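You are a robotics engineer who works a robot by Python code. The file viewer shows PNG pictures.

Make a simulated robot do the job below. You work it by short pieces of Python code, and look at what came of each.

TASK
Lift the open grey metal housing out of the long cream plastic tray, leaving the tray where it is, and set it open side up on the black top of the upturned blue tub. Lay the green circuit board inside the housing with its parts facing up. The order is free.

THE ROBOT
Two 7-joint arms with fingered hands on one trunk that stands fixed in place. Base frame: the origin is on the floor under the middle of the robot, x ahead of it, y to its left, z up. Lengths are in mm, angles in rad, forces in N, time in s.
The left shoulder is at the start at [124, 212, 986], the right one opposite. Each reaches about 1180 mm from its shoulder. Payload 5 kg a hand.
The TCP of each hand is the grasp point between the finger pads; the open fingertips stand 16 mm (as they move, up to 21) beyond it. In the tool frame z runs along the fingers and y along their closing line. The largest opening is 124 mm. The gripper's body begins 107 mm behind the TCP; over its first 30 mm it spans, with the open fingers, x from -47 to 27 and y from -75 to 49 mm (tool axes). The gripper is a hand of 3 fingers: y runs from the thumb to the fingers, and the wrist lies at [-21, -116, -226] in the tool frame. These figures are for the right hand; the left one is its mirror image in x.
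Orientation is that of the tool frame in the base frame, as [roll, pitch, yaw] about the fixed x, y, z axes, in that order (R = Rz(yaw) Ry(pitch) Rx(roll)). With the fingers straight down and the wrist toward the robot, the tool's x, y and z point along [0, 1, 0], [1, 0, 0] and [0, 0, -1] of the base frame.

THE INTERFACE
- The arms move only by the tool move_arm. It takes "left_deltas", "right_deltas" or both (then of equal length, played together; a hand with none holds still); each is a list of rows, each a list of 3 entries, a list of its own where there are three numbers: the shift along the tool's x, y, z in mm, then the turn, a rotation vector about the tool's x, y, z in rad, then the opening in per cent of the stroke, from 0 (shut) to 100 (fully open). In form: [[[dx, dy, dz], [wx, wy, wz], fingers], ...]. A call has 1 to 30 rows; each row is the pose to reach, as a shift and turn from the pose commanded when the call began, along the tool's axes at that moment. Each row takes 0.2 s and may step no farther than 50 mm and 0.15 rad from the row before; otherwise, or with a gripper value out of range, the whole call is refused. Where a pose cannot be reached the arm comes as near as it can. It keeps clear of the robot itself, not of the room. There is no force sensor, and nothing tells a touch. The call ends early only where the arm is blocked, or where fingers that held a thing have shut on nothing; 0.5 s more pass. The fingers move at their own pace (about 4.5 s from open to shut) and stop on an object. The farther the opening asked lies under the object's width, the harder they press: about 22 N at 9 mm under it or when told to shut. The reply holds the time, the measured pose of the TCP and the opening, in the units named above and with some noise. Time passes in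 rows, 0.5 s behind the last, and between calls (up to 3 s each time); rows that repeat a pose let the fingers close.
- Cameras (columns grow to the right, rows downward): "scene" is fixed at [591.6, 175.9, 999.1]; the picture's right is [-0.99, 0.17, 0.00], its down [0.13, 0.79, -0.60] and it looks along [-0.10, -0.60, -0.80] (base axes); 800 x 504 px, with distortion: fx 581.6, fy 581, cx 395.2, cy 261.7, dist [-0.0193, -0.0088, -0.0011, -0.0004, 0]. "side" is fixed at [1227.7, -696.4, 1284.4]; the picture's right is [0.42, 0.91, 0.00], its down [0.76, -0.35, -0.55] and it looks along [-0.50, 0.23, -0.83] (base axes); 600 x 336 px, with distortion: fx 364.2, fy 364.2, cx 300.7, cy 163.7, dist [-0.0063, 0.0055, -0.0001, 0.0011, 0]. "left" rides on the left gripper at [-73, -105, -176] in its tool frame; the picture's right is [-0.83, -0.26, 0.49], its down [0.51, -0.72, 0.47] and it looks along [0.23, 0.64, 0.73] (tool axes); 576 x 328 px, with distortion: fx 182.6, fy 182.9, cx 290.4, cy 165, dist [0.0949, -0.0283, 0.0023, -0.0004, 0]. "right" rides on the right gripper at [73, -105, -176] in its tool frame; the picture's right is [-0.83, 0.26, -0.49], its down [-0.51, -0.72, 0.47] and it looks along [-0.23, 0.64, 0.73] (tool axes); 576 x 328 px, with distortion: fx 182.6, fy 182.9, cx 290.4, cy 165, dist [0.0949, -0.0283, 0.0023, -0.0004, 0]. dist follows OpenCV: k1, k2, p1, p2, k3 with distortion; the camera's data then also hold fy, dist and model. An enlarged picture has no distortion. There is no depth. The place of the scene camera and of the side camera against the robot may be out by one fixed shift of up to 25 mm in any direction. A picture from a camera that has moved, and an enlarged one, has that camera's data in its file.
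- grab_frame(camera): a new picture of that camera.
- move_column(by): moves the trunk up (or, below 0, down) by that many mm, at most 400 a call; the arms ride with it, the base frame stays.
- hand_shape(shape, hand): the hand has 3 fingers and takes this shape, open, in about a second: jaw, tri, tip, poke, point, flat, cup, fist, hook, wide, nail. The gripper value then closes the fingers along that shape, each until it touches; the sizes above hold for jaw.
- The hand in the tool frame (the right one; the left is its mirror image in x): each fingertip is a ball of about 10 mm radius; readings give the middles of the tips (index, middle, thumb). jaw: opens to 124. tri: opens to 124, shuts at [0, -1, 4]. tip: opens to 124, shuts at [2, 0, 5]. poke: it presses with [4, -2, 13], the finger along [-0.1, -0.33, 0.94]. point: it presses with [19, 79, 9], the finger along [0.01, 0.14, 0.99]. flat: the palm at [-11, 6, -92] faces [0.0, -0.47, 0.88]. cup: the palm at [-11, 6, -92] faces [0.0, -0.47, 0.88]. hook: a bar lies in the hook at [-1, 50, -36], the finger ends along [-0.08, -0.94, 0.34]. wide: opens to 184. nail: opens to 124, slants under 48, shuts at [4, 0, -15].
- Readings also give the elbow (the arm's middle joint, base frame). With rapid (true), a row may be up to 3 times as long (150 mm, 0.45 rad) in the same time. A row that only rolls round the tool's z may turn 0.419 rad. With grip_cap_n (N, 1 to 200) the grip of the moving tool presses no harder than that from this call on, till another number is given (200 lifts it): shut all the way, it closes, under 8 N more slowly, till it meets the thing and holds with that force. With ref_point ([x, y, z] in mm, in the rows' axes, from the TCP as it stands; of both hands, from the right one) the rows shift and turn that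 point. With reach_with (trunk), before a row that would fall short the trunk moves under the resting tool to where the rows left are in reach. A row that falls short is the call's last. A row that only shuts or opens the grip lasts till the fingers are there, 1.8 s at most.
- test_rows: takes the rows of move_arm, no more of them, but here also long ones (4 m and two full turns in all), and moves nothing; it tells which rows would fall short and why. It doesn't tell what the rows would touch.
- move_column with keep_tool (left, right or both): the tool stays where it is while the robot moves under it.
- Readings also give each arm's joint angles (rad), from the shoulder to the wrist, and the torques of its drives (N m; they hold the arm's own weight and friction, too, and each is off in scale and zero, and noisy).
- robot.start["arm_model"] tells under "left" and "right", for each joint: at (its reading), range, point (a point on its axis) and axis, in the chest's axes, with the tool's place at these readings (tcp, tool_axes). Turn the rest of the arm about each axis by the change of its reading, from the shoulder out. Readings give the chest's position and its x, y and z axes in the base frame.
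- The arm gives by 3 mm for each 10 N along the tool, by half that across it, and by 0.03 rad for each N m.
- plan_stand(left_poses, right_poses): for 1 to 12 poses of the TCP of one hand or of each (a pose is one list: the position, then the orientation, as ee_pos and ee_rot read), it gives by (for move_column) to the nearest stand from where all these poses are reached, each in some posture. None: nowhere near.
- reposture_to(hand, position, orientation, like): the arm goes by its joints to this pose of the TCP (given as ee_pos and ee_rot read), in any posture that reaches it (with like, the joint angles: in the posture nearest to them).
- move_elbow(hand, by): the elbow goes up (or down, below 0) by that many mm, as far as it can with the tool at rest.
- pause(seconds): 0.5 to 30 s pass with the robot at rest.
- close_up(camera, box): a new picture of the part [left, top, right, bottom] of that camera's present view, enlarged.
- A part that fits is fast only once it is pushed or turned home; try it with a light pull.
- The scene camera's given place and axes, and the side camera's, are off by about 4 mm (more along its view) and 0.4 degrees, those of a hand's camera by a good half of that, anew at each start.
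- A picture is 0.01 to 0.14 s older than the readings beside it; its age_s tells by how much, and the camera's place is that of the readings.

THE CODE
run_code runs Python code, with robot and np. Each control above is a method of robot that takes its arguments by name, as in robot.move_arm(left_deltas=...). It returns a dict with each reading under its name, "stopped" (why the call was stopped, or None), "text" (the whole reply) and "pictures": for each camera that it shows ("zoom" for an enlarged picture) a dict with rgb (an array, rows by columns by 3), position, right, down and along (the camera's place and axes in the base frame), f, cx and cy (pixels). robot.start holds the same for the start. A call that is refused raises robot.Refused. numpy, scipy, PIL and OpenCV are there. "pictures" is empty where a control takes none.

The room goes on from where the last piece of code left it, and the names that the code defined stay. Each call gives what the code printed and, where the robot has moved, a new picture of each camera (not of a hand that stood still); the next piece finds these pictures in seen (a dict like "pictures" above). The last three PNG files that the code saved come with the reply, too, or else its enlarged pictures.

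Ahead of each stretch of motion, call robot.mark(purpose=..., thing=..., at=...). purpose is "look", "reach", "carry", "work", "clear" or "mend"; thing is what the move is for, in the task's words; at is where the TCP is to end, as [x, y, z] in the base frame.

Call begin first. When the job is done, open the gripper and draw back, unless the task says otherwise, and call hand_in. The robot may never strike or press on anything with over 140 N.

Request:
begin()

```text
The code runs in /workdir/runs/start0.
time: 0.0
left_ee_pos: [599.6, -38.2, 342.4]
left_ee_rot: [-3.14, -0.001, 1.571]
left_opening: 123.5
left_shape: jaw
left_fingertips: [[-9.3, 71.8, 4.2], [16.2, 70.8, 5.3], [0.2, -72.2, 2.5]]
left_joint angles: [0.663, 0.099, -0.609, 1.892, -0.328, -1.262, 0.642]
left_joint torques: [14.89, -6.99, 1.97, 15.48, -0.54, 1.06, 0.05]
left_elbow: [127.7, 239.5, 508.4]
right_ee_pos: [454.0, -483.0, 403.0]
right_ee_rot: [3.141, 0.0, 1.57]
right_opening: 124.1
right_shape: jaw
right_fingertips: [[9.6, 70.8, 4.2], [-15.9, 71.7, 5.0], [-0.4, -71.6, 2.0]]
right_joint angles: [-0.056, 0.733, 0.349, 2.131, 0.649, -0.796, 0.197]
right_joint torques: [-3.48, 19.05, 12.1, 13.12, 0.22, 1.16, -0.23]
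right_elbow: [-96.1, -542.1, 716.2]
trunk travel left (down, up): [-179.0, 385.0]
chest position: [109.4, 0.2, 998.5]
chest axes: [[0.7525, 0.0001, -0.6586], [-0.0002, 1.0, 0.0], [0.6586, 0.0001, 0.7525]]
at 0 s; pictures: scene, right, left, side
```

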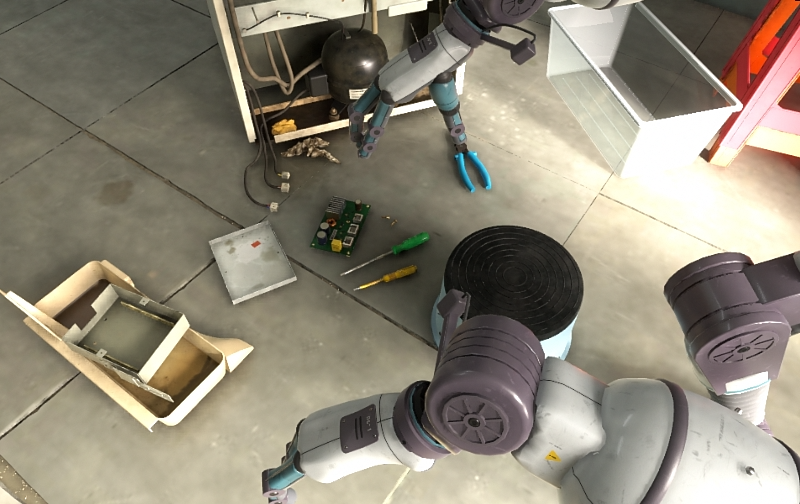

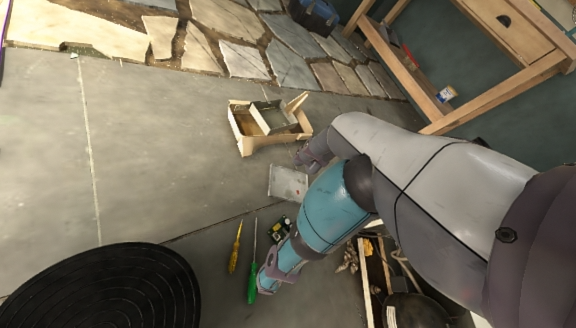

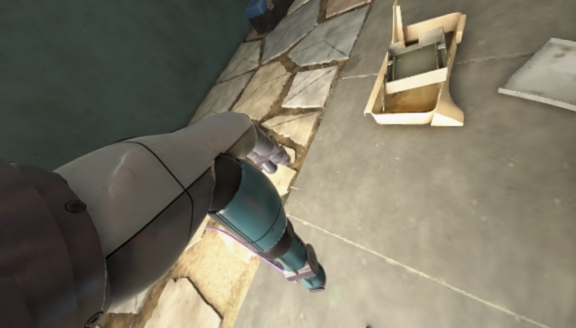

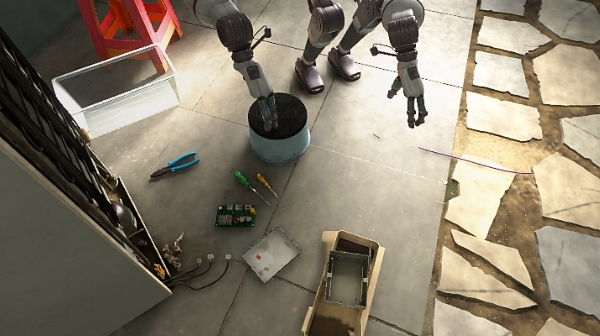

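```python
import pprint
from PIL import Image
s=robot.start
print(s.keys())
pprint.pprint(s['arm_model'])
for k,v in s['pictures'].items():
    print(k,{a:b for a,b in v.items() if a!='rgb'})
z1=robot.close_up(camera='scene',box=[0,240,270,440])
z2=robot.close_up(camera='side',box=[280,220,410,336])
z3=robot.close_up(camera='scene',box=[290,180,410,270])
print(z1['text'])
print({a:b for a,b in z1['pictures']['zoom'].items() if a!='rgb'})
```

```text
dict_keys(['stopped', 'text', 'time', 'left_ee_pos', 'left_ee_rot', 'left_opening', 'left_shape', 'left_fingertips', 'left_joint angles', 'left_joint torques', 'left_elbow', 'right_ee_pos', 'right_ee_rot', 'right_opening', 'right_shape', 'right_fingertips', 'right_joint angles', 'right_joint torques', 'right_elbow', 'trunk travel left (down, up)', 'chest position', 'chest axes', 'pictures', 'arm_model'])
{'left': {'at': [0.6641,
                 0.09948,
                 -0.6086,
                 1.89159,
                 -0.32742,
                 -1.26275,
                 0.64298],
          'axis': [[0.0, -1.0, 0.0],
                   [0.7875, 0.0, 0.6163],
                   [-0.6132, -0.0993, 0.7836],
                   [-0.4, -0.8164, -0.4165],
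                   [-0.453, 0.5712, -0.6845],
                   [-0.1225, -0.8004, -0.5868],
                   [-0.9788, -0.0002, 0.2047]],
          'point': [[20.0, 127.9, 0.0],
                    [20.0, 211.7, 0.0],
                    [108.0, 226.0, -112.5],
                    [337.8, 238.8, -358.3],
                    [430.5, 155.0, -283.1],
                    [566.5, -16.5, -77.5],
                    [620.4, -16.5, -88.8]],
          'range': [[-1.15192, 2.96706],
                    [-0.40143, 2.56563],
                    [-2.56563, 2.56563],
                    [0.03491, 2.51327],
                    [-2.86234, 2.86234],
                    [-2.00713, 2.00713],
                    [-3.00197, 3.00197]],
          'slides': [False, False, False, False, False, False, False],
          'tcp': [802.2, -37.8, -171.0],
          'tool_axes': [[-0.0002, 1.0, -0.0001],
                        [0.7526, 0.0003, 0.6585],
                        [0.6585, 0.0001, -0.7526]]},
 'right': {'at': [-0.05655,
                  0.73356,
                  0.34924,
                  2.13105,
                  0.64909,
                  -0.79639,
                  0.19722],
           'axis': [[0.0, -1.0, 0.0],
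                    [-0.9984, 0.0, 0.0565],
                    [-0.042, -0.6695, -0.7416],
                    [-0.3061, -0.6979, 0.6474],
                    [0.828, 0.1404, 0.5429],
                    [0.04, -0.9805, 0.1925],
                    [0.9788, -0.0002, -0.2047]],
           'point': [[20.0, -128.0, 0.0],
                     [20.0, -211.7, 0.0],
                     [14.0, -307.8, -106.4],
                     [34.1, -541.2, -348.5],
                     [167.9, -546.6, -291.0],
                     [416.6, -504.4, -127.9],
                     [470.4, -504.4, -139.2]],
           'range': [[-1.15192, 2.96706],
                     [-0.40143, 2.56563],
                     [-2.56563, 2.56563],
                     [0.03491, 2.51327],
                     [-2.86234, 2.86234],
                     [-2.00713, 2.00713],
                     [-3.00197, 3.00197]],
           'slides': [False, False, False, False, False, False, False],
           'tcp': [652.2, -483.1, -221.4],
           'tool_axes': [[0.0001, 1.0, -0.0007],
                         [0.7525, 0.0004, 0.6585],
                         [0.6585, -0.0006, -0.7525]]}}
scene {'position': array([591.6, 175.9, 999.1]), 'right': array([-0.9858,  0.1679,  0.    ]), 'down': array([ 0.1338,  0.7855, -0.6042]), 'along': array([-0.1015, -0.5956, -0.7968]), 'f': 581.6, 'cx': 395.2, 'cy': 261.7, 'fy': 581.0, 'dist': array([-0.0193, -0.0088, -0.0011, -0.0004,  0.    ]), 'model': 'radial', 'age_s': 0.071}
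right {'position': array([ 350.3, -410. ,  577.6]), 'right': array([ 0.2625, -0.8295,  0.493 ]), 'down': array([-0.7217, -0.5078, -0.4703]), 'along': array([ 0.6405, -0.2324, -0.732 ]), 'f': 182.6, 'cx': 290.4, 'cy': 165.0, 'fy': 182.9, 'dist': array([ 0.0949, -0.0283,  0.0023, -0.0004,  0.    ]), 'model': 'radial', 'age_s': 0.024}
left {'position': array([ 494.9, -110.8,  517.7]), 'right': array([-0.2612, -0.8301, -0.4926]), 'down': array([-0.7214,  0.5069, -0.4717]), 'along': array([ 0.6413,  0.2322, -0.7312]), 'f': 182.6, 'cx': 290.4, 'cy': 165.0, 'fy': 182.9, 'dist': array([ 0.0949, -0.0283,  0.0023, -0.0004,  0.    ]), 'model': 'radial', 'age_s': 0.031}
side {'position': array([1227.7, -696.4, 1284.4]), 'right': array([0.4208, 0.9071, 0.    ]), 'down': array([ 0.756 , -0.3507, -0.5527]), 'along': array([-0.5013,  0.2326, -0.8334]), 'f': 364.2, 'cx': 300.7, 'cy': 163.7, 'fy': 364.2, 'dist': array([-0.0063,  0.0055, -0.0001,  0.0011,  0.    ]), 'model': 'radial', 'age_s': 0.088}
2.49 times; it has an f, cx and cy of its own
{'position': array([591.6, 175.9, 999.1]), 'right': array([-0.9858,  0.1679,  0.    ]), 'down': array([ 0.1338,  0.7855, -0.6042]), 'along': array([-0.1015, -0.5956, -0.7968]), 'f': 1447.6, 'cx': 1048.0, 'cy': 54.0, 'age_s': 0.071}
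at 0 s; pictures: 002_zoom.png, 003_zoom.png, 004_zoom.png
```

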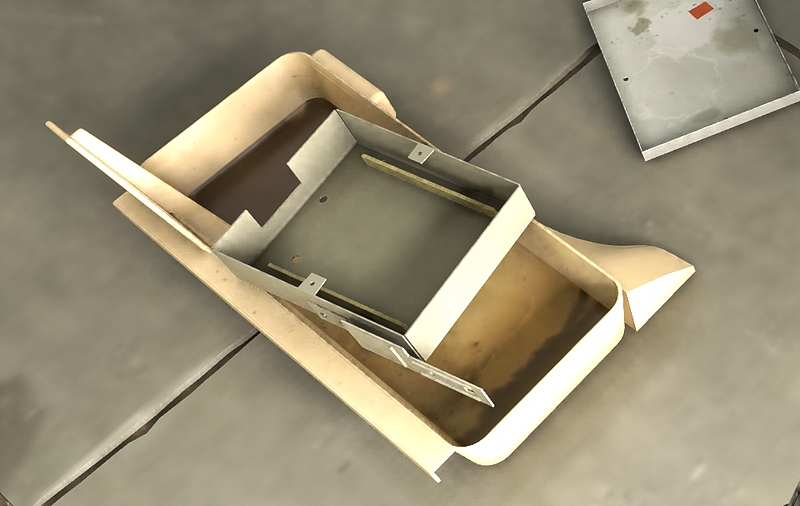

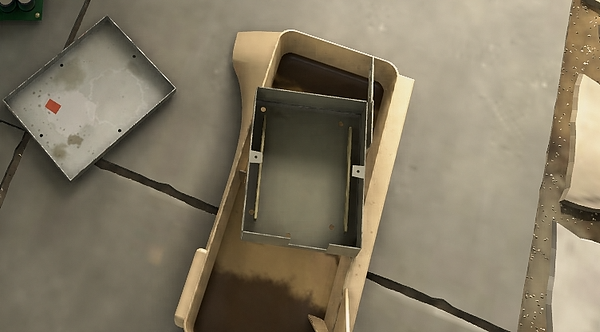

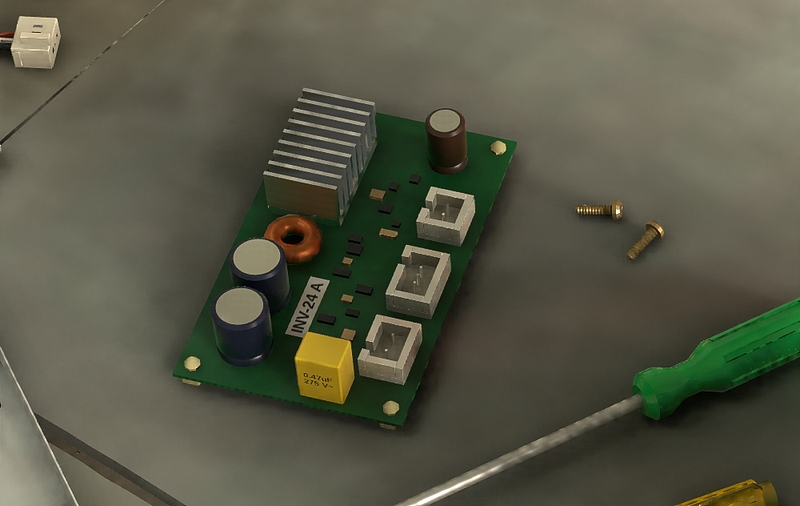

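```python
import cv2
from scipy.spatial.transform import Rotation as Rot
def zoom(cam,box):
    return robot.close_up(camera=cam,box=box)['pictures']['zoom']
def ray(p,uv):
    K=np.array([[p['f'],0,p['cx']],[0,p.get('fy',p['f']),p['cy']],[0,0,1.]])
    if 'dist' in p:
        x,y=cv2.undistortPointsIter(np.array([[uv]],float),K,np.array(p['dist']),None,None,(3,100,1e-9))[0,0]
    else:
        x,y=(uv[0]-p['cx'])/p['f'],(uv[1]-p['cy'])/p['f']
    d=x*np.array(p['right'])+y*np.array(p['down'])+np.array(p['along'])
    return np.array(p['position'],float),d/np.linalg.norm(d)
def proj(p,X):
    X=np.atleast_2d(np.array(X,float))-np.array(p['position'])
    c=np.stack([X@p['right'],X@p['down'],X@p['along']],1)
    K=np.array([[p['f'],0,p['cx']],[0,p.get('fy',p['f']),p['cy']],[0,0,1.]])
    return cv2.projectPoints(c,np.zeros(3),np.zeros(3),K,np.array(p.get('dist',np.zeros(5))))[0][:,0]
def onz(p,uv,z):
    o,d=ray(p,uv); return o+d*(z-o[2])/d[2]
def tri(*obs):
    A=np.zeros((3,3));b=np.zeros(3);R=[ray(p,uv) for p,uv in obs]
    for o,d in R:
        M=np.eye(3)-np.outer(d,d);A+=M;b+=M@o
    X=np.linalg.solve(A,b)
    return X,[np.linalg.norm(np.cross(X-o,d)) for o,d in R]
np.set_printoptions(precision=3,suppress=True)
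hs=zoom('scene',[55,275,205,410])
hd=zoom('side',[310,235,390,315])
hl=zoom('left',[370,20,466,110])
```

```text
at 0 s; pictures: 005_zoom.png, 006_zoom.png, 007_zoom.png
```

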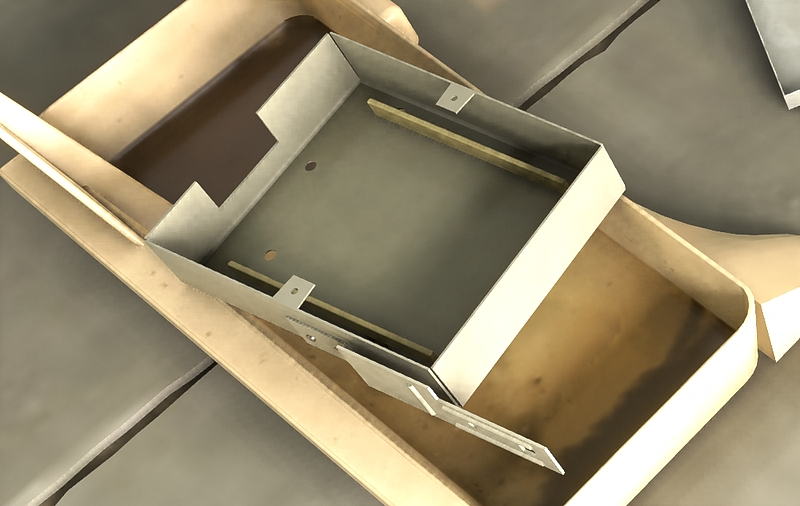

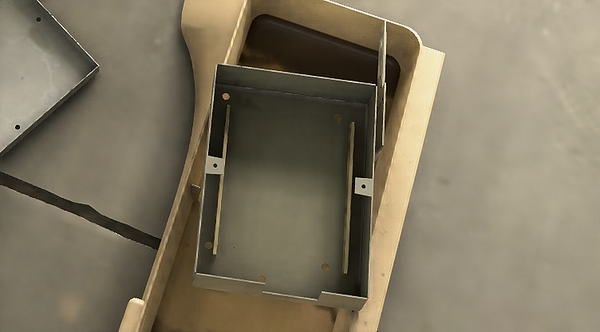

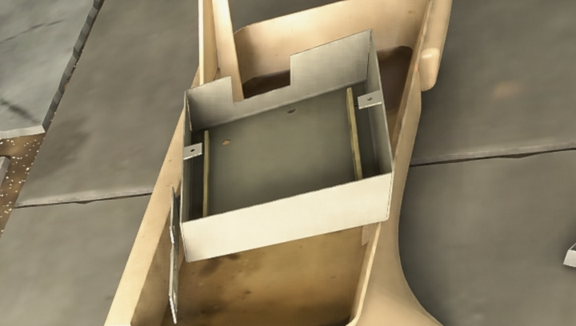

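```python
obs={'A':[(602,144),(217,64),(392,173)],'B':[(431,368),(377,84),(182,222)],'C':[(146,238),(367,298),(185,91)],'D':[(331,33),(194,273),(371,30)],
'tabA':[(454.5,98.5),(215.5,165.5),(370,99.5)],'tabB':[(294.5,291),(363.5,186.5),(192,151)]}
for k,v in obs.items():
    o=list(zip([hs,hd,hl],v))
    print(k,tri(*o),tri(o[0],o[1]),tri(o[0],o[2]),tri(o[1],o[2]),sep='\n   ')
hr=zoom('right',[220,85,320,160])
bd=zoom('side',[200,190,280,240])
br=zoom('right',[215,190,315,310])
```

```text
A
   (array([ 872.11 , -432.75 ,  105.913]), [np.float64(5.741791701470157), np.float64(8.624380356488848), np.float64(8.457126585957548)])
   (array([ 875.833, -429.955,  115.278]), [np.float64(4.365403639031835), np.float64(4.365403639032048)])
   (array([ 882.447, -452.635,   83.475]), [np.float64(1.6547151005650265), np.float64(1.6547151005650065)])
   (array([ 870.518, -430.356,  101.685]), [np.float64(7.685879135943706), np.float64(7.685879135943777)])
B
   (array([ 942.164, -325.397,  106.445]), [np.float64(4.612239472392109), np.float64(9.19893160481315), np.float64(9.567285005453856)])
   (array([ 945.063, -322.005,  116.015]), [np.float64(3.7191033143355066), np.float64(3.719103314335445)])
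   (array([ 954.126, -340.764,   85.067]), [np.float64(0.8243433173322051), np.float64(0.8243433173323518)])
   (array([ 940.499, -323.492,  103.237]), [np.float64(8.89339252687205), np.float64(8.893392526872008)])
C
   (array([1080.682, -415.54 ,  106.024]), [np.float64(6.018794639382604), np.float64(8.520989373843463), np.float64(9.025405093469402)])
   (array([1082.351, -412.402,  117.151]), [np.float64(3.607177354005287), np.float64(3.6071773540052803)])
   (array([1096.024, -432.702,   86.208]), [np.float64(2.031440026685284), np.float64(2.0314400266852934)])
   (array([1079.2  , -413.163,  101.483]), [np.float64(7.856528701571906), np.float64(7.856528701571881)])
D
   (array([1009.857, -523.065,  105.386]), [np.float64(6.1658494211842125), np.float64(8.09058432100333), np.float64(8.437125323260695)])
   (array([1012.403, -519.685,  115.7  ]), [np.float64(3.848970446230654), np.float64(3.848970446230573)])
   (array([1024.016, -544.633,   84.607]), [np.float64(1.612394794631688), np.float64(1.612394794631579)])
   (array([1008.295, -520.837,  100.71 ]), [np.float64(7.2384448349159785), np.float64(7.238444834916036)])
tabA
   (array([ 944.692, -472.02 ,  105.945]), [np.float64(5.869819902038608), np.float64(8.839220786207497), np.float64(9.056720482263952)])
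   (array([ 948.003, -468.603,  115.929]), [np.float64(4.152851941820102), np.float64(4.1528519418201695)])
   (array([ 957.717, -493.599,   83.338]), [np.float64(1.2113887920286073), np.float64(1.2113887920283921)])
   (array([ 942.962, -469.759,  101.613]), [np.float64(8.095582868754512), np.float64(8.095582868754663)])
tabB
   (array([1008.334, -375.942,  105.289]), [np.float64(5.538151903826852), np.float64(8.609998593580272), np.float64(9.168084388174497)])
   (array([1010.692, -372.81 ,  115.79 ]), [np.float64(3.4977712473260554), np.float64(3.497771247326188)])
   (array([1022.247, -392.494,   84.473]), [np.float64(1.5810369737700949), np.float64(1.581036973770414)])
   (array([1006.601, -373.718,  101.279]), [np.float64(8.131097217977693), np.float64(8.131097217977652)])
at 0 s; pictures: 008_zoom.png, 009_zoom.png, 010_zoom.png
```

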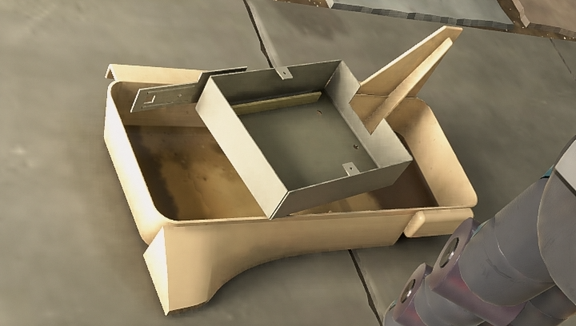

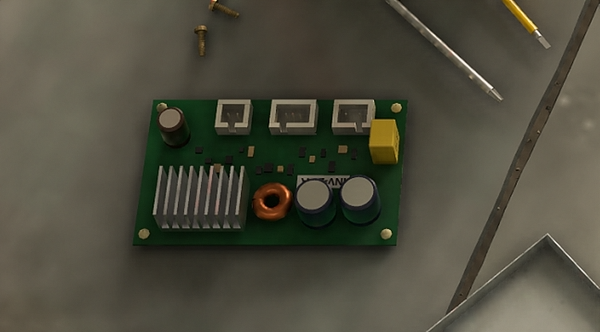

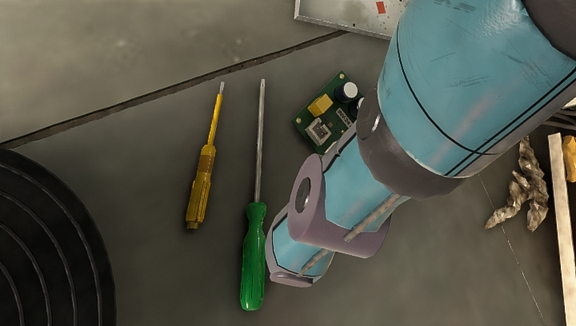

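```python
bs=z3['pictures']['zoom']
def pose(r,h):
    return np.array(r[h+'_ee_pos'],float),Rot.from_euler('xyz',r[h+'_ee_rot']).as_matrix()
def tips(r,h):
    p,R=pose(r,h); return p+np.array(r[h+'_fingertips'])@R.T
def draw(p,pts,name,rad=None,lines=None,scale=1):
    im=np.ascontiguousarray(p['rgb']).copy()
    if scale!=1: im=cv2.resize(im,None,fx=scale,fy=scale,interpolation=cv2.INTER_CUBIC)
    S=lambda uv:(int(round(((uv[0]+.5)*scale-.5)*16)),int(round(((uv[1]+.5)*scale-.5)*16)))
    for X in pts:
        uv=proj(p,X)[0]
        r=3 if rad is None else rad*p['f']/((np.array(X)-p['position'])@p['along'])*scale
        cv2.circle(im,S(uv),int(r*16),(255,0,0),1,cv2.LINE_AA,4)
    for a,b in (lines or []):
        q=proj(p,np.linspace(a,b,10))
        for i in range(9): cv2.line(im,S(q[i]),S(q[i+1]),(0,255,255),1,cv2.LINE_AA,4)
    Image.fromarray(im).save(name)
fs=zoom('scene',[335,70,485,170])
fd=zoom('side',[380,75,450,135])
fd2=zoom('side',[230,80,320,170])
draw(fs,tips(s,'right'),'a.png',10);draw(fd,tips(s,'left'),'b.png',10);draw(fd2,tips(s,'right'),'c.png',10)
```

```text
at 0 s; pictures: a.png, b.png, c.png
```

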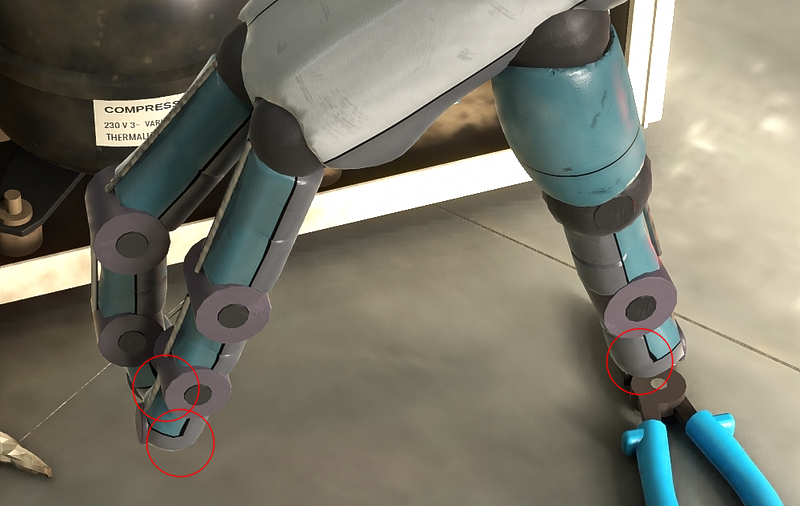

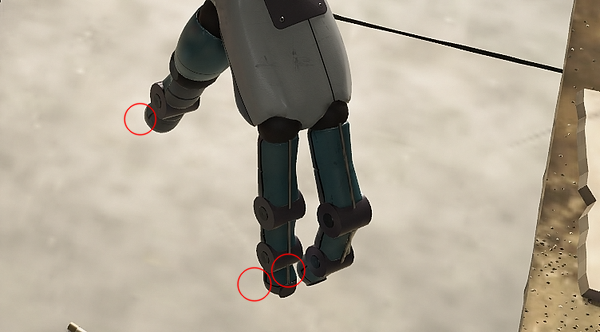

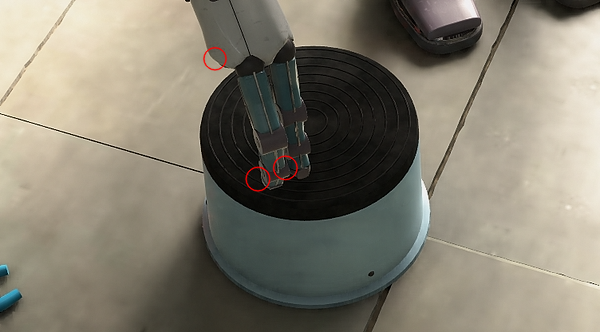

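```python
ls=zoom('scene',[195,210,315,310])
ld=zoom('side',[232,218,312,290])
ll=zoom('left',[480,25,576,125])
```

```text
at 0 s; pictures: 014_zoom.png, 015_zoom.png, 016_zoom.png
```

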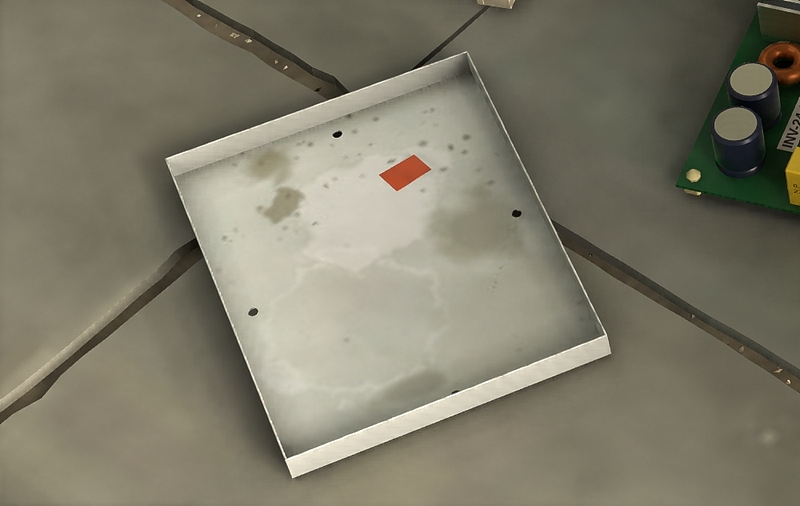

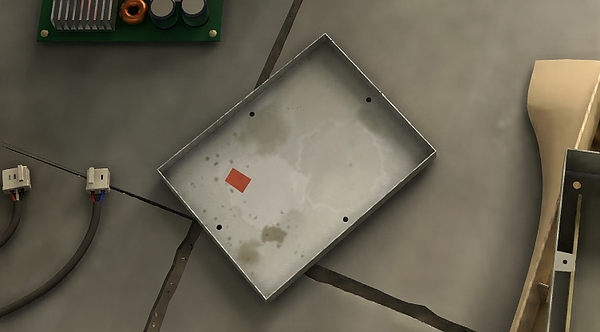

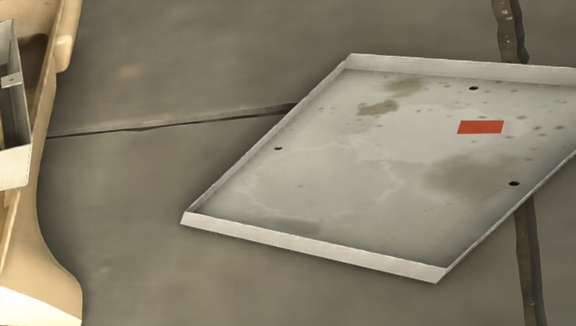

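```python
lr=zoom('right',[240,150,336,215])
ts=zoom('scene',[325,205,595,375])
td=zoom('side',[215,160,295,215])
```

```text
at 0 s; pictures: 017_zoom.png, 018_zoom.png, 019_zoom.png
```

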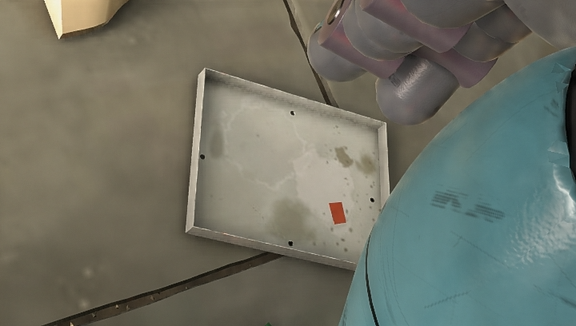

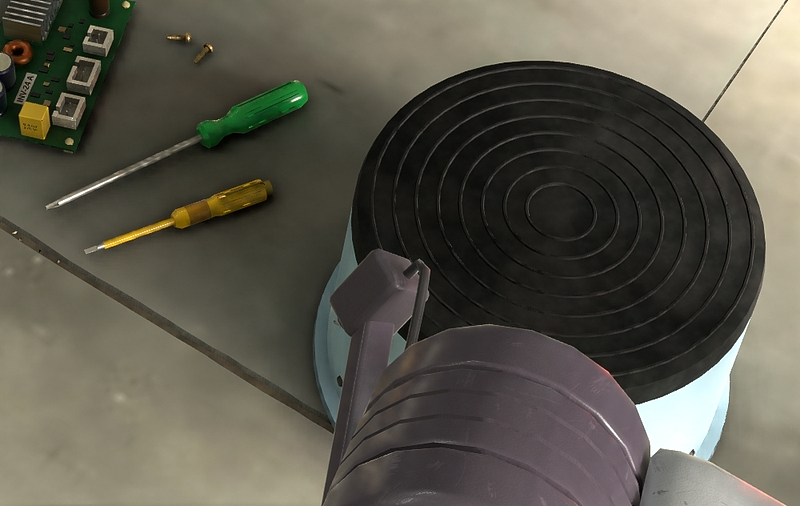

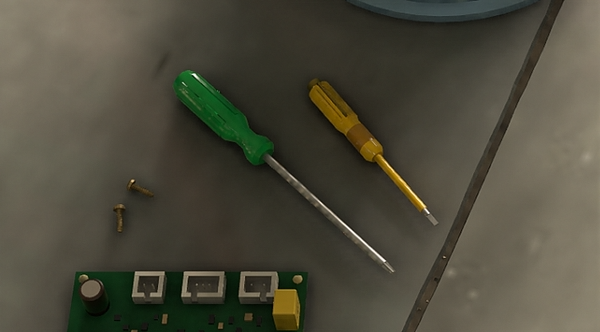

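```python
from scipy.optimize import least_squares
for p in [hs,bs,fs,ls,ts]: p['cam']='scene'
for p in [hd,bd,fd,fd2,ld,td]: p['cam']='side'
for p in [hl,ll]: p['cam']='left'
for p in [hr,br,lr]: p['cam']='right'
ws=z1['pictures']['zoom'];ws['cam']='scene'; wd=z2['pictures']['zoom'];wd['cam']='side'
O={k:list(zip([hs,hd,hl],v)) for k,v in obs.items()}
O['A'].append((hr,(288,191)));O['B'].append((hr,(211,76)));O['C'].append((hr,(341,60)));O['D'].append((hr,(412,159)))
O['tabA'].append((hr,(350.5,169)));O['tabB'].append((hr,(283.5,73)))
O['h1']=[(ls,(337,134)),(ld,(219,227)),(ll,(473.5,88)),(lr,(372,199.5))]
O['h2']=[(ls,(516.5,213.5)),(ld,(251.5,114)),(ll,(514,183.5)),(lr,(290.5,243))]
O['h3']=[(ls,(252.5,312)),(ld,(345.5,219)),(ll,(278,148.5)),(lr,(292.5,112.5))]
O['h4']=[(ld,(368.5,99.5)),(lr,(202,156.5))]
O['red']=[(ls,(405,172.5)),(ld,(237.5,180)),(ll,(480.5,127)),(lr,(337.5,213))]
O['l1']=[(ls,(287,459)),(ld,(436,152)),(ll,(185,211)),(lr,(205,68))]
O['l2']=[(ls,(607,335)),(ld,(326,33)),(ll,(446,268)),(lr,(193,226))]
O['l3']=[(ls,(166,158)),(ld,(266,301)),(ll,(351,54)),(lr,(386,122))]
O['gtip']=[(ts,(46,207)),(td,(393,271)),(br,(263,79))]
O['ytip']=[(ts,(85,251)),(td,(436,223)),(br,(223,82))]
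O['f1']=[(bs,(391,408)),(bd,(396.5,107)),(br,(298.5,120.5))]
O['f2']=[(bs,(192,363)),(bd,(386,234)),(br,(342,76))]
O['f3']=[(bs,(498.5,147.5)),(bd,(162,107))]
O['cap1']=[(bs,(240,306)),(bd,(358,191)),(br,(351,89))]
O['cap2']=[(bs,(257,256)),(bd,(312.5,194))]
O['cap3']=[(bs,(445.5,120)),(bd,(169.5,118))]
O['tub']=[(ts,(561,212)),(fd2,(310,122))]
known=[(fs,(645,345),tips(s,'right')[2]),(fs,(173,420),tips(s,'right')[0]),(fd,(162,116),tips(s,'left')[2]),(fd,(280,281),tips(s,'left')[0]),(fd,(312,268),tips(s,'left')[1]),(fd2,(274,178),tips(s,'right')[0]),(fd2,(301,167),tips(s,'right')[1])]
zk={'h1':1,'h2':1,'h3':1,'h4':1,'red':1}
cams=['scene','side','left','right']
def corr(p,c=None):
    c=CAL[p['cam']] if c is None else c
    q=dict(p);M=np.stack([p['right'],p['down'],p['along']],1)
    q['position']=p['position']+M@c[:3]
    M2=M@Rot.from_rotvec(c[3:]).as_matrix()
    q['right'],q['down'],q['along']=M2.T
    return q
def pj(p,X):
    d=X-p['position'];return np.array([p['cx']+p['f']*(d@p['right'])/(d@p['along']),p['cy']+p['f']*(d@p['down'])/(d@p['along'])])
def BA(O,verbose=True):
    keys=list(O)
    x0=np.concatenate([np.zeros(24)]+[tri(*O[k])[0] for k in keys])
    def res(x):
        C=dict(zip(cams,x[:24].reshape(4,6)));P=dict(zip(keys,x[24:].reshape(-1,3)));r=[];cache={}
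        def cc(p):
            if id(p) not in cache: cache[id(p)]=corr(p,C[p['cam']])
            return cache[id(p)]
        for k in keys:
            for p,uv in O[k]: r+=list((pj(cc(p),P[k])-uv)/(3 if k=='tub' else 1.0))
            if k in zk: r.append((P[k][2]-zk[k])/1)
        for p,uv,X in known: r+=list((pj(cc(p),X)-uv)/(2.0*p['f']/np.linalg.norm(X-p['position'])))
        for c in cams:
            r+=list(C[c][:3]/(15 if c in cams[:2] else 2.))+list(C[c][3:]/(0.006 if c in cams[:2] else 0.004))
        return np.array(r)
    so=least_squares(res,x0,loss='soft_l1',x_scale='jac')
    x=so.x
    return dict(zip(cams,x[:24].reshape(4,6))),dict(zip(keys,x[24:].reshape(-1,3)))
CAL,P=BA(O)
for c in cams:
    p=dict(s['pictures'][c]);p['cam']=c
    print(c,CAL[c],corr(p)['position']-p['position'])
for k in P: print(k,P[k],[np.round(pj(corr(p),P[k])-uv,1).tolist() for p,uv in O[k]])
for p,uv,X in known: print(pj(corr(p),X)-uv)
for a,b in ['AB','BC','CD','DA']: print(a,b,np.linalg.norm(P[a]-P[b]))
```

```text
scene [ 0.872  0.174 16.532 -0.003  0.001 -0.004] [ -2.515  -9.563 -13.277]
side [-14.733   3.654   1.654   0.002  -0.      0.001] [ -4.266 -14.261  -3.398]
left [-0.872  0.323 -0.257  0.001 -0.001  0.   ] [-0.17   0.828  0.465]
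right [ 0.275 -0.275 -0.902  0.002 -0.001 -0.002] [-0.307  0.121  0.925]
A [ 869.346 -438.341   99.158] [[0.0, 0.6], [0.1, -0.1], [0.1, -1.1], [-0.1, 0.5]]
B [ 938.825 -330.436  100.03 ] [[-0.0, -0.9], [-1.0, 0.5], [-1.1, 0.5], [-1.2, -0.4]]
C [1077.106 -420.54    99.154] [[-0.1, 0.5], [-0.1, -0.1], [0.9, -0.1], [0.4, -0.3]]
D [1007.041 -528.412   98.288] [[-0.3, -0.3], [1.2, -0.1], [0.5, 0.1], [-0.3, 0.6]]
tabA [ 941.951 -477.742   98.708] [[0.4, -0.3], [-0.3, 0.3], [-0.7, 0.1], [-0.1, -0.4]]
tabB [1004.908 -380.831   98.784] [[0.3, 0.1], [0.0, 0.2], [0.0, -0.1], [0.2, -0.4]]
h1 [ 782.313 -687.858    1.098] [[0.2, -0.0], [0.2, 0.2], [-0.1, -0.1], [0.1, 0.0]]
h2 [ 707.506 -631.299    0.941] [[0.1, -0.1], [0.4, 0.1], [-0.1, -0.1], [0.1, 0.3]]
h3 [ 817.73  -596.982    1.04 ] [[0.3, -0.2], [0.1, 0.3], [-0.3, -0.3], [-0.3, 0.1]]
h4 [ 735.72  -541.446    0.985] [[0.2, -0.0], [0.1, 0.1]]
red [ 753.562 -661.532    1.042] [[0.5, -0.2], [0.0, 0.3], [-0.3, -0.0], [0.2, -0.2]]
l1 [ 801.447 -512.862   12.559] [[-0.6, 0.1], [-0.7, -0.7], [0.2, 0.5], [-0.0, -0.0]]
l2 [ 672.926 -551.947   13.506] [[-0.9, 0.1], [-0.5, -0.3], [0.5, 0.8], [-0.3, -0.3]]
l3 [ 852.474 -676.337   12.369] [[-0.6, 0.4], [-0.3, -0.6], [0.1, -0.3], [-0.1, 0.8]]
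gtip [ 581.44  -543.402   10.205] [[0.5, 0.0], [0.1, 0.1], [0.4, -0.3]]
ytip [ 559.176 -504.069    7.235] [[0.2, 0.0], [0.0, 0.1], [0.2, -0.2]]
f1 [ 558.614 -601.072    6.713] [[0.3, -0.1], [0.3, 0.3], [0.4, -0.2]]
f2 [ 631.499 -635.423    6.519] [[0.1, 0.0], [0.2, 0.1], [0.5, 0.0]]
f3 [ 500.161 -726.497    6.98 ] [[-0.0, 0.0], [-0.1, -0.1]]
cap1 [ 610.388 -641.842   28.985] [[-0.2, 0.0], [-0.0, -0.2], [-0.1, 0.4]]
cap2 [ 601.532 -665.795   28.981] [[0.1, -0.1], [0.2, 0.2]]
cap3 [ 521.013 -724.557   28.851] [[-0.2, 0.2], [-0.3, -0.3]]
tub [ 284.507 -378.57   163.648] [[-0.3, 0.3], [-0.5, -0.5]]
[-2.49  -3.598]
[0.766 2.375]
[ 0.939 -0.544]
[-1.036 -0.752]
[ 0.667 -1.507]
[ 28.007 -12.761]
[-26.372   9.42 ]
A B 128.3416541618757
B C 165.04816475785682
C D 128.6326348446611
D A 164.5402764668065
at 0 s; pictures: none, as the robot has not moved
```

```python
known[5]=(fd2,(274,178),tips(s,'right')[1]);known[6]=(fd2,(301,167),tips(s,'right')[0])
CAL,P=BA(O)
for p,uv,X in known: print(pj(corr(p),X)-uv)
print(CAL)
def T(*o):
    X,e=tri(*[(corr(p),uv) for p,uv in o]);return X,np.round(e,1)
hc=(P['A']+P['B']+P['C']+P['D'])/4
u=(P['C']+P['D']-P['A']-P['B']);u/=np.linalg.norm(u);v=(P['B']+P['C']-P['A']-P['D']);v-=u*(u@v);v/=np.linalg.norm(v);w=np.cross(u,v)
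RH=np.stack([u,v,w],1);print(hc,RH,np.degrees(np.arctan2(u[1],u[0])))
def H(name,*o):
    X,e=T(*o);print(name,X,'local',(X-hc)@RH,e);return X
H('Abot',(hs,(625,188)),(hl,(388,219)),(hr,(270,218)))
H('Bbot',(hs,(461,405)),(hl,(187,261)),(hr,(195,109)))
H('br tip top',(hs,(546,447)),(hd,(385,20)),(hr,(139,89)))
H('br tip bot',(hs,(564,472)),(hl,(175,322)),(hr,(131,112)))
H('railA far',(hs,(369,100)),(hd,(214.5,253)),(hl,(349,88)))
H('railB far',(hs,(230,263)),(hd,(344,273)),(hl,(206,131)))
H('notch1',(hs,(257,112)),(hd,(266,283)),(hl,(290,55)))
H('notch1b',(hs,(277,141)),(hd,(264,292)),(hl,(290,85)))
H('notch2',(hs,(196,181)),(hd,(321,291)),(hl,(231,76)))
H('hole',(hs,(310.5,166)),(hl,(291,111)))
H('hole2',(hs,(271,255)),(hd,(325,267)),(hl,(226,143)))
H('tabA in',(hs,(436,104)),(hd,(222,175)))
H('tabA in2',(hs,(458,113)),(hd,(224,159)))
H('tabB in',(hs,(293,275)),(hd,(354,193)))
H('tabB in2',(hs,(315,285)),(hd,(355,177)))
for k in ['f1','f2','f3','cap1','cap2','cap3','tub']: print(k,P[k])
h2=zoom('scene',[80,335,190,415]);h3=zoom('side',[315,240,380,310]);h4=zoom('right',[238,92,312,145])
```

```text
[-3.193 -3.938]
[0.065 1.854]
[ 0.729 -0.499]
[-1.085 -0.448]
[ 0.66  -1.266]
[-0.02  -0.768]
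[ 0.379 -0.995]
{'scene': array([ 0.329,  0.336, 16.627, -0.003,  0.002, -0.004]), 'side': array([-13.734,   1.792,   2.615,   0.001,  -0.001,   0.002]), 'left': array([-1.03 ,  0.517, -0.382,  0.   , -0.001,  0.001]), 'right': array([ 0.145, -0.215, -1.141,  0.001, -0.001, -0.002])}
[ 972.41  -429.151   99.162] [[ 0.837  0.547  0.001]
 [-0.547  0.837 -0.008]
 [-0.006  0.006  1.   ]] -33.153502059829435
Abot [ 868.627 -438.039   59.538] local [-81.803 -64.455 -39.671] [0.6 0.9 0.9]
Bbot [ 939.049 -331.198   58.266] local [-81.267  63.494 -41.764] [0.3 0.7 0.7]
br tip top [ 889.948 -290.033   85.098] local [-145.038   71.275  -15.341] [0.2 0.1 0.1]
br tip bot [ 890.451 -290.524   57.322] local [-144.192   70.961  -43.111] [0.3 0.4 0.2]
railA far [ 994.674 -503.514   71.235] local [ 59.464 -50.259 -27.269] [0.2 0.2 0.1]
railB far [1050.121 -419.356   70.44 ] local [ 59.864  50.516 -28.71 ] [0.5 0.7 0.5]
notch1 [1035.199 -483.847  100.047] local [ 82.474 -11.445   1.424] [0.3 0.4 0.2]
notch1b [1036.005 -483.703   73.746] local [ 83.217 -11.053 -24.876] [0.2 0.8 0.6]
notch2 [1057.947 -448.885   99.154] local [82.403 30.259  0.263] [0.3 0.2 0.2]
hole [1024.944 -477.257   58.184] local [ 70.52  -11.806 -40.506] [0.2 0.2]
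hole2 [1037.627 -428.146   57.612] local [ 54.284  36.241 -41.479] [0.1 0.2 0. ]
tabA in [ 950.042 -475.712   98.456] local [  6.741 -51.218  -0.338] [0.2 0.2]
tabA in2 [ 939.318 -468.61    98.169] local [ -6.12  -51.139  -0.699] [0.1 0.1]
tabB in [1005.759 -389.487   98.926] local [ 6.229 51.442 -0.531] [0.4 0.4]
tabB in2 [ 995.277 -382.537   98.679] local [-6.346 51.526 -0.85 ] [0.3 0.3]
f1 [ 558.065 -600.699    6.857]
f2 [ 630.898 -635.042    6.641]
f3 [ 499.577 -726.046    7.182]
cap1 [ 609.807 -641.428   29.147]
cap2 [ 600.945 -665.364   29.154]
cap3 [ 520.437 -724.081   29.073]
tub [ 284.308 -378.187  163.924]
at 0 s; pictures: 020_zoom.png, 021_zoom.png, 022_zoom.png
```

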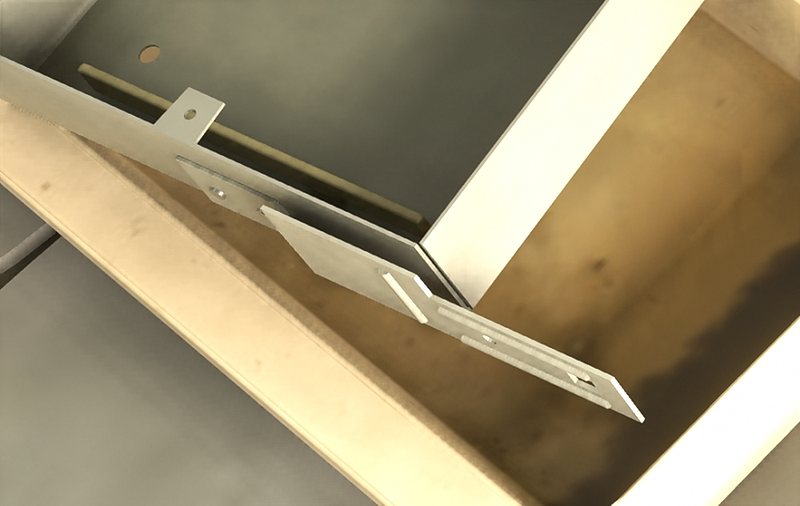

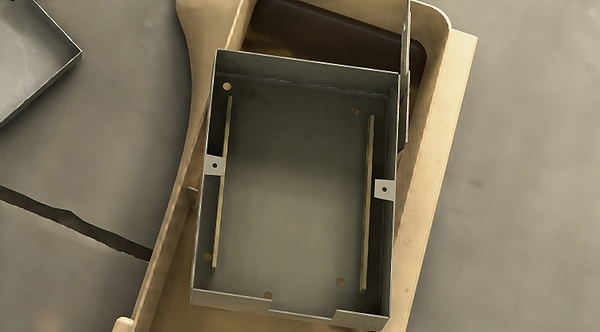

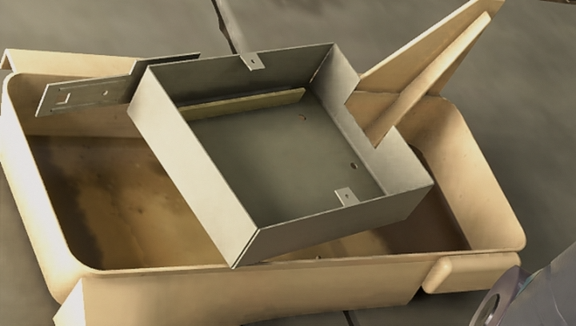

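```python
c1=T((bs,(404,425)),(bd,(406,100)),(br,(292,122)))[0]
c2=T((bs,(173,375)),(bd,(396,244.5)),(br,(341,70)))[0]
c3=T((bs,(517,141)),(bd,(153,99)))[0]
c4=onz(corr(bd),(132,244.5),(c1[2]+c2[2]+c3[2])/3)
print(c1,c2,c3,c4)
print(np.linalg.norm(c1-c2),np.linalg.norm(c1-c3),np.linalg.norm(c3-c4),np.linalg.norm(c2-c4))
bc=(c1+c2+c3+c4)/4;bu=c1+c2-c3-c4;bu[2]=0;bu/=np.linalg.norm(bu);bv=np.cross([0,0,1],bu);RB=np.stack([bu,bv,[0,0,1]],1)
print(bc,bu,np.degrees(np.arctan2(bu[1],bu[0])))
def B(name,*o):
    X,e=T(*o);print(name,X,'local',(X-bc)@RB,e);return X
B('hs1',(bs,(264,173)),(bd,(237,214)))
B('hs2',(bs,(339,188)),(bd,(243,166)))
B('hs3',(bs,(303,89)),(bd,(153,214)))
B('hs4',(bs,(375,102)),(bd,(160,166)))
B('y1',(bs,(295,358)),(bd,(393,147)))
B('y2',(bs,(338,368)),(bd,(395,119)))
B('y3',(bs,(351,340)),(bd,(371,119)))
B('conn1',(bs,(404,365)),(bd,(375,99.5)))
B('conn3',(bs,(474,195)),(bd,(217,99.5)))
B('conn2',(bs,(450,254)),(bd,(272,99.5)))
B('conn2b',(bs,(426,300)),(bd,(316,99.5)))
for k in ['f1','f2','f3','cap1','cap2','cap3']: print(k,(P[k]-bc)@RB)
# tub
for uv in [(353,215),(765,250),(530,61),(400,115),(700,120),(700,375),(750,318)]:
    X=onz(corr(ts),uv,P['tub'][2]);print(X,np.linalg.norm(X-P['tub']))
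for uv in [(200,130),(419,130),(310,46),(310,217),(400,180),(225,188)]:
    X=onz(corr(fd2),uv,P['tub'][2]);print(X,np.linalg.norm(X-P['tub']))
H('fin tip',(ws,(48,122)),(hr,(461,28)))
H('fin base',(ws,(213,252)),(hr,(352,92)))
H('tray c',(ws,(694,267)),(hr,(166,315)),(wd,(237,32)))
H('tray c2',(ws,(437,472)),(hr,(109,65)),(wd,(414,79)))
for uv in [(622,300),(470,447),(560,368),(535,222),(300,53),(145,165)]:
    X=onz(corr(ws),uv,58);print(X,(X-hc)@RH)
```

```text
[ 554.162 -594.182    3.766] [ 638.45  -631.958    4.359] [ 491.633 -729.266    6.029] [ 574.907 -768.552    4.718]
92.36735329200859 148.87147575229412 92.0846172729065 150.65114573217676
[ 564.788 -680.989    4.718] [0.421 0.907 0.   ] 65.10644044541891
hs1 [ 594.218 -708.155   28.543] local [-12.254 -38.131  23.825] [0. 0.]
hs2 [ 566.46  -695.645   27.886] local [-12.59   -7.686  23.168] [0.6 0.6]
hs3 [ 574.334 -751.004   28.415] local [-59.491 -38.131  23.697] [0.2 0.2]
hs4 [ 547.107 -738.483   28.717] local [-59.595  -8.162  23.999] [0.3 0.3]
y1 [ 591.779 -613.606   27.861] local [72.484  3.881 23.143] [0.2 0.2]
y2 [ 576.099 -606.081   28.289] local [72.71  21.272 23.57 ] [0.1 0.1]
y3 [ 569.955 -618.718   28.132] local [58.661 21.525 23.414] [0.1 0.1]
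conn1 [ 552.085 -611.743   16.822] local [57.466 40.671 12.104] [1.2 1.2]
conn3 [ 513.293 -695.114   15.248] local [-34.488  40.766  10.53 ] [0. 0.]
conn2 [ 526.786 -665.951   15.321] local [-2.356 40.802 10.603] [0.2 0.2]
conn2b [ 538.95  -642.622   17.417] local [23.926 39.587 12.699] [0. 0.]
f1 [70.    39.896  2.139]
f2 [ 69.506 -40.627   1.923]
f3 [-68.32   40.186   2.464]
cap1 [ 54.835 -24.183  24.429]
cap2 [ 29.393 -26.221  24.436]
cap3 [-57.756  22.091  24.355]
[ 405.269 -396.24   163.924] 122.30082769038272
[ 175.056 -332.954  163.924] 118.24606363415342
[ 269.598 -494.374  163.924] 117.11522928410794
[ 360.508 -465.199  163.924] 115.66150416179681
[ 179.853 -431.409  163.924] 117.23268760794623
[ 240.214 -259.479  163.924] 126.63272135433101
[ 200.012 -290.164  163.924] 121.87587375206842
[ 245.284 -491.733  163.924] 120.06548784594595
[ 346.838 -274.25   163.924] 121.29664059278332
[ 179.279 -332.917  163.924] 114.3698606820772
[ 406.764 -429.258  163.924] 132.67861309120477
[ 401.644 -322.88   163.924] 129.71705935683647
[ 332.858 -495.99   163.924] 127.41562657601233
fin tip [1179.333 -510.179  149.106] local [217.265  45.654  50.878] [0.1 0.1]
fin base [1100.331 -447.089   56.22 ] local [117.147  54.666 -42.634] [1.8 1.8]
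tray c [ 762.83  -405.721    3.256] local [-187.732  -95.623  -96.352] [1.1 1.  0.4]
tray c2 [ 926.87  -249.824   55.054] local [-135.947  124.937  -45.68 ] [1.7 1.  1.5]
[ 805.146 -356.123   58.   ] [-179.738  -30.606  -41.98 ]
[ 903.813 -262.49    58.   ] [-148.34   101.742  -42.654]
[ 846.769 -310.333   58.   ] [-169.933   30.492  -42.318]
[ 868.861 -431.376   58.   ] [-85.242 -58.76  -41.266]
[1061.175 -621.268   58.   ] [ 179.609 -112.554  -39.426]
[1161.697 -530.272   58.   ] [214.003  18.6   -40.076]
at 0 s; pictures: none, as the robot has not moved
```

```python
def Rtool(yaw_deg,lean_y=0,lean_x=0):
    # yaw: direction of tool y in the base; lean about tool y then tool x (deg)
    a=np.radians(yaw_deg);y=np.array([np.cos(a),np.sin(a),0]);z=np.array([0,0,-1.]);x=np.cross(y,z)
    return np.stack([x,y,z],1)@Rot.from_euler('YX',[lean_y,lean_x],degrees=True).as_matrix()
def P6(p,R): return [float(a) for a in list(p)+list(Rot.from_matrix(R).as_euler('xyz'))]
for ly in [0,-10,-20,-30,-40]:
    R=Rtool(56.85,ly);p=hc+np.array([0,0,-35])-8*u
    print(ly,R[:,2],p+R@[-21,-116,-226],robot.plan_stand(right_poses=[P6(p,R)])['text'])
hsk=bc+RB@[-36,-23,18]
for yaw in [-25,65]:
    print('board',yaw,robot.plan_stand(right_poses=[P6(hsk,Rtool(yaw))])['text'])
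for yaw in [-25,0,30,57,90]:
  for ly in [0,-20]:
    print('tub',yaw,ly,robot.plan_stand(right_poses=[P6([288,-380,175],Rtool(yaw,ly))])['text'])
```

```text
0 [ 0.  0. -1.] [ 919.862 -533.379  290.207] by: None
-10 [ 0.145 -0.095 -0.985] [ 886.738 -511.745  290.42 ] by: None
-20 [ 0.286 -0.187 -0.94 ] [ 854.086 -490.418  283.76 ] by: None
-30 [ 0.419 -0.273 -0.866] [ 822.898 -470.049  270.429] by: None
-40 [ 0.538 -0.351 -0.766] [ 794.123 -451.254  250.831] by: None
board -25 by: -100.0
board 65 by: None
tub -25 0 by: 0.0
tub -25 -20 by: 0.0
tub 0 0 by: 0.0
tub 0 -20 by: 0.0
tub 30 0 by: 0.0
tub 30 -20 by: 0.0
tub 57 0 by: 0.0
tub 57 -20 by: 0.0
tub 90 0 by: 0.0
tub 90 -20 by: 0.0
at 0 s; pictures: scene, side
```

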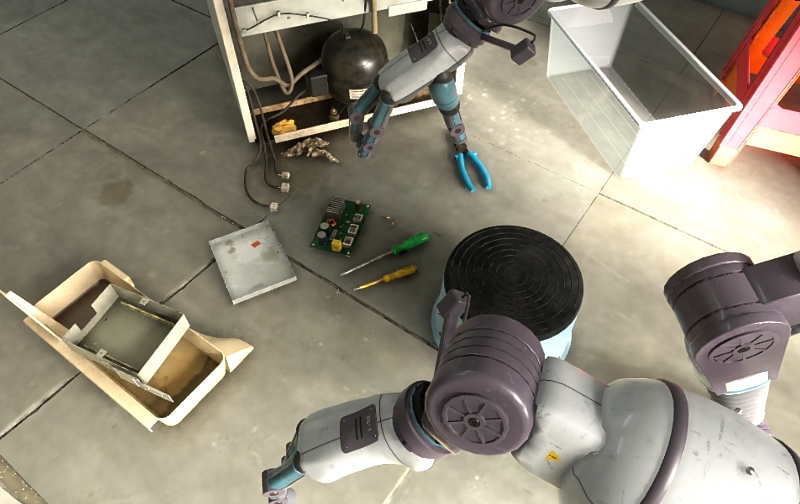

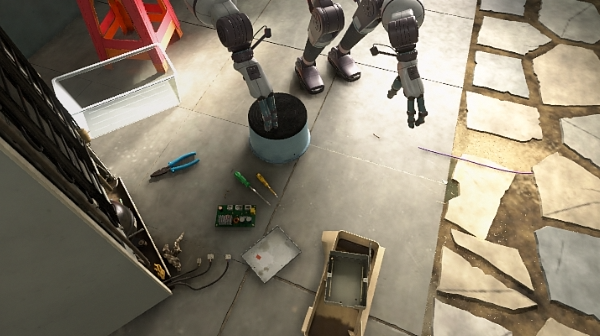

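```python
AM=s['arm_model']
def fk(h,q,full=False):
    m=AM[h];Rr=np.eye(3);t=np.zeros(3);pts=[];axs=[]
    for i in range(7):
        a=np.array(m['axis'][i]);a=a/np.linalg.norm(a);p=np.array(m['point'][i])
        pts.append(Rr@p+t);axs.append(Rr@a)
        Ri=Rot.from_rotvec(a*(q[i]-m['at'][i])).as_matrix()
        t=t+Rr@(p-Ri@p);Rr=Rr@Ri
    X=Rr@np.array(m['tcp'])+t;Rt=Rr@np.array(m['tool_axes']).T
    return (X,Rt,np.array(pts),np.array(axs)) if full else (X,Rt)
def chest(r): return np.array(r['chest position']),np.array(r['chest axes']).T
cp,cR=chest(s)
X,Rt,pts,_=fk('right',s['right_joint angles'],True)
print(cp+cR@X,cR@Rt,cp+pts@cR.T)
for q4 in [0.035,0.2,0.3,0.4]:
    q=list(s['right_joint angles']);q[3]=q4
    pts=fk('right',q,True)[2];print(q4,np.linalg.norm(pts[5]-pts[1]))
import time
def ps(p,R,h='right'):
    r=robot.plan_stand(**{h+'_poses':[P6(p,R)]});return r['text']
t0=time.time()
wall=hc-82*u+[0,0,-20]
for lx in [0,10,-10,-20,-30]:
    R=Rtool(-33.15,0,lx);print('wall',lx,R[:,2],wall+R@[-21,-116,-226],ps(wall,R))
for lx in [0,-10,-20,-30]:
    R=Rtool(-33.15,0,lx);p=hc+[0,0,-35];print('long',lx,R[:,2],p+R@[-21,-116,-226],ps(p,R))
print(time.time()-t0)
```

```text
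[ 454.693 -482.669  402.366] [[-0.001  1.     0.001]
 [ 1.     0.    -0.   ]
 [-0.     0.001 -1.   ]] [[ 124.476 -127.798  985.328]
 [ 124.492 -211.498  985.328]
 [  49.926 -307.55   909.134]
 [ -94.335 -540.831  713.537]
 [  44.234 -546.23   668.732]
 [ 338.817 -504.056  627.797]
 [ 371.893 -504.038  583.886]]
0.035 921.2120986982351
0.2 922.6769953504777
0.3 920.513883163155
0.4 916.0536498844514
wall 0 [ 0.  0. -1.] [ 795.157 -338.456  305.624] by: -100.0
wall 10 [-0.145  0.095 -0.985] [ 829.489 -360.88   322.334] by: None
wall -10 [ 0.145 -0.095 -0.985] [ 763.775 -317.96   282.047] by: -100.0
wall -20 [ 0.286 -0.187 -0.94 ] [ 736.298 -300.013  252.32 ] by: -100.0
wall -30 [ 0.419 -0.273 -0.866] [ 713.56  -285.163  217.346] by: -100.0
long 0 [ 0.  0. -1.] [ 863.807 -383.3    290.162] by: None
long -10 [ 0.145 -0.095 -0.985] [ 832.425 -362.804  266.585] by: None
long -20 [ 0.286 -0.187 -0.94 ] [ 804.948 -344.857  236.858] by: None
long -30 [ 0.419 -0.273 -0.866] [ 782.21  -330.006  201.883] by: None
0.48021817207336426
at 0 s; pictures: scene, side
```

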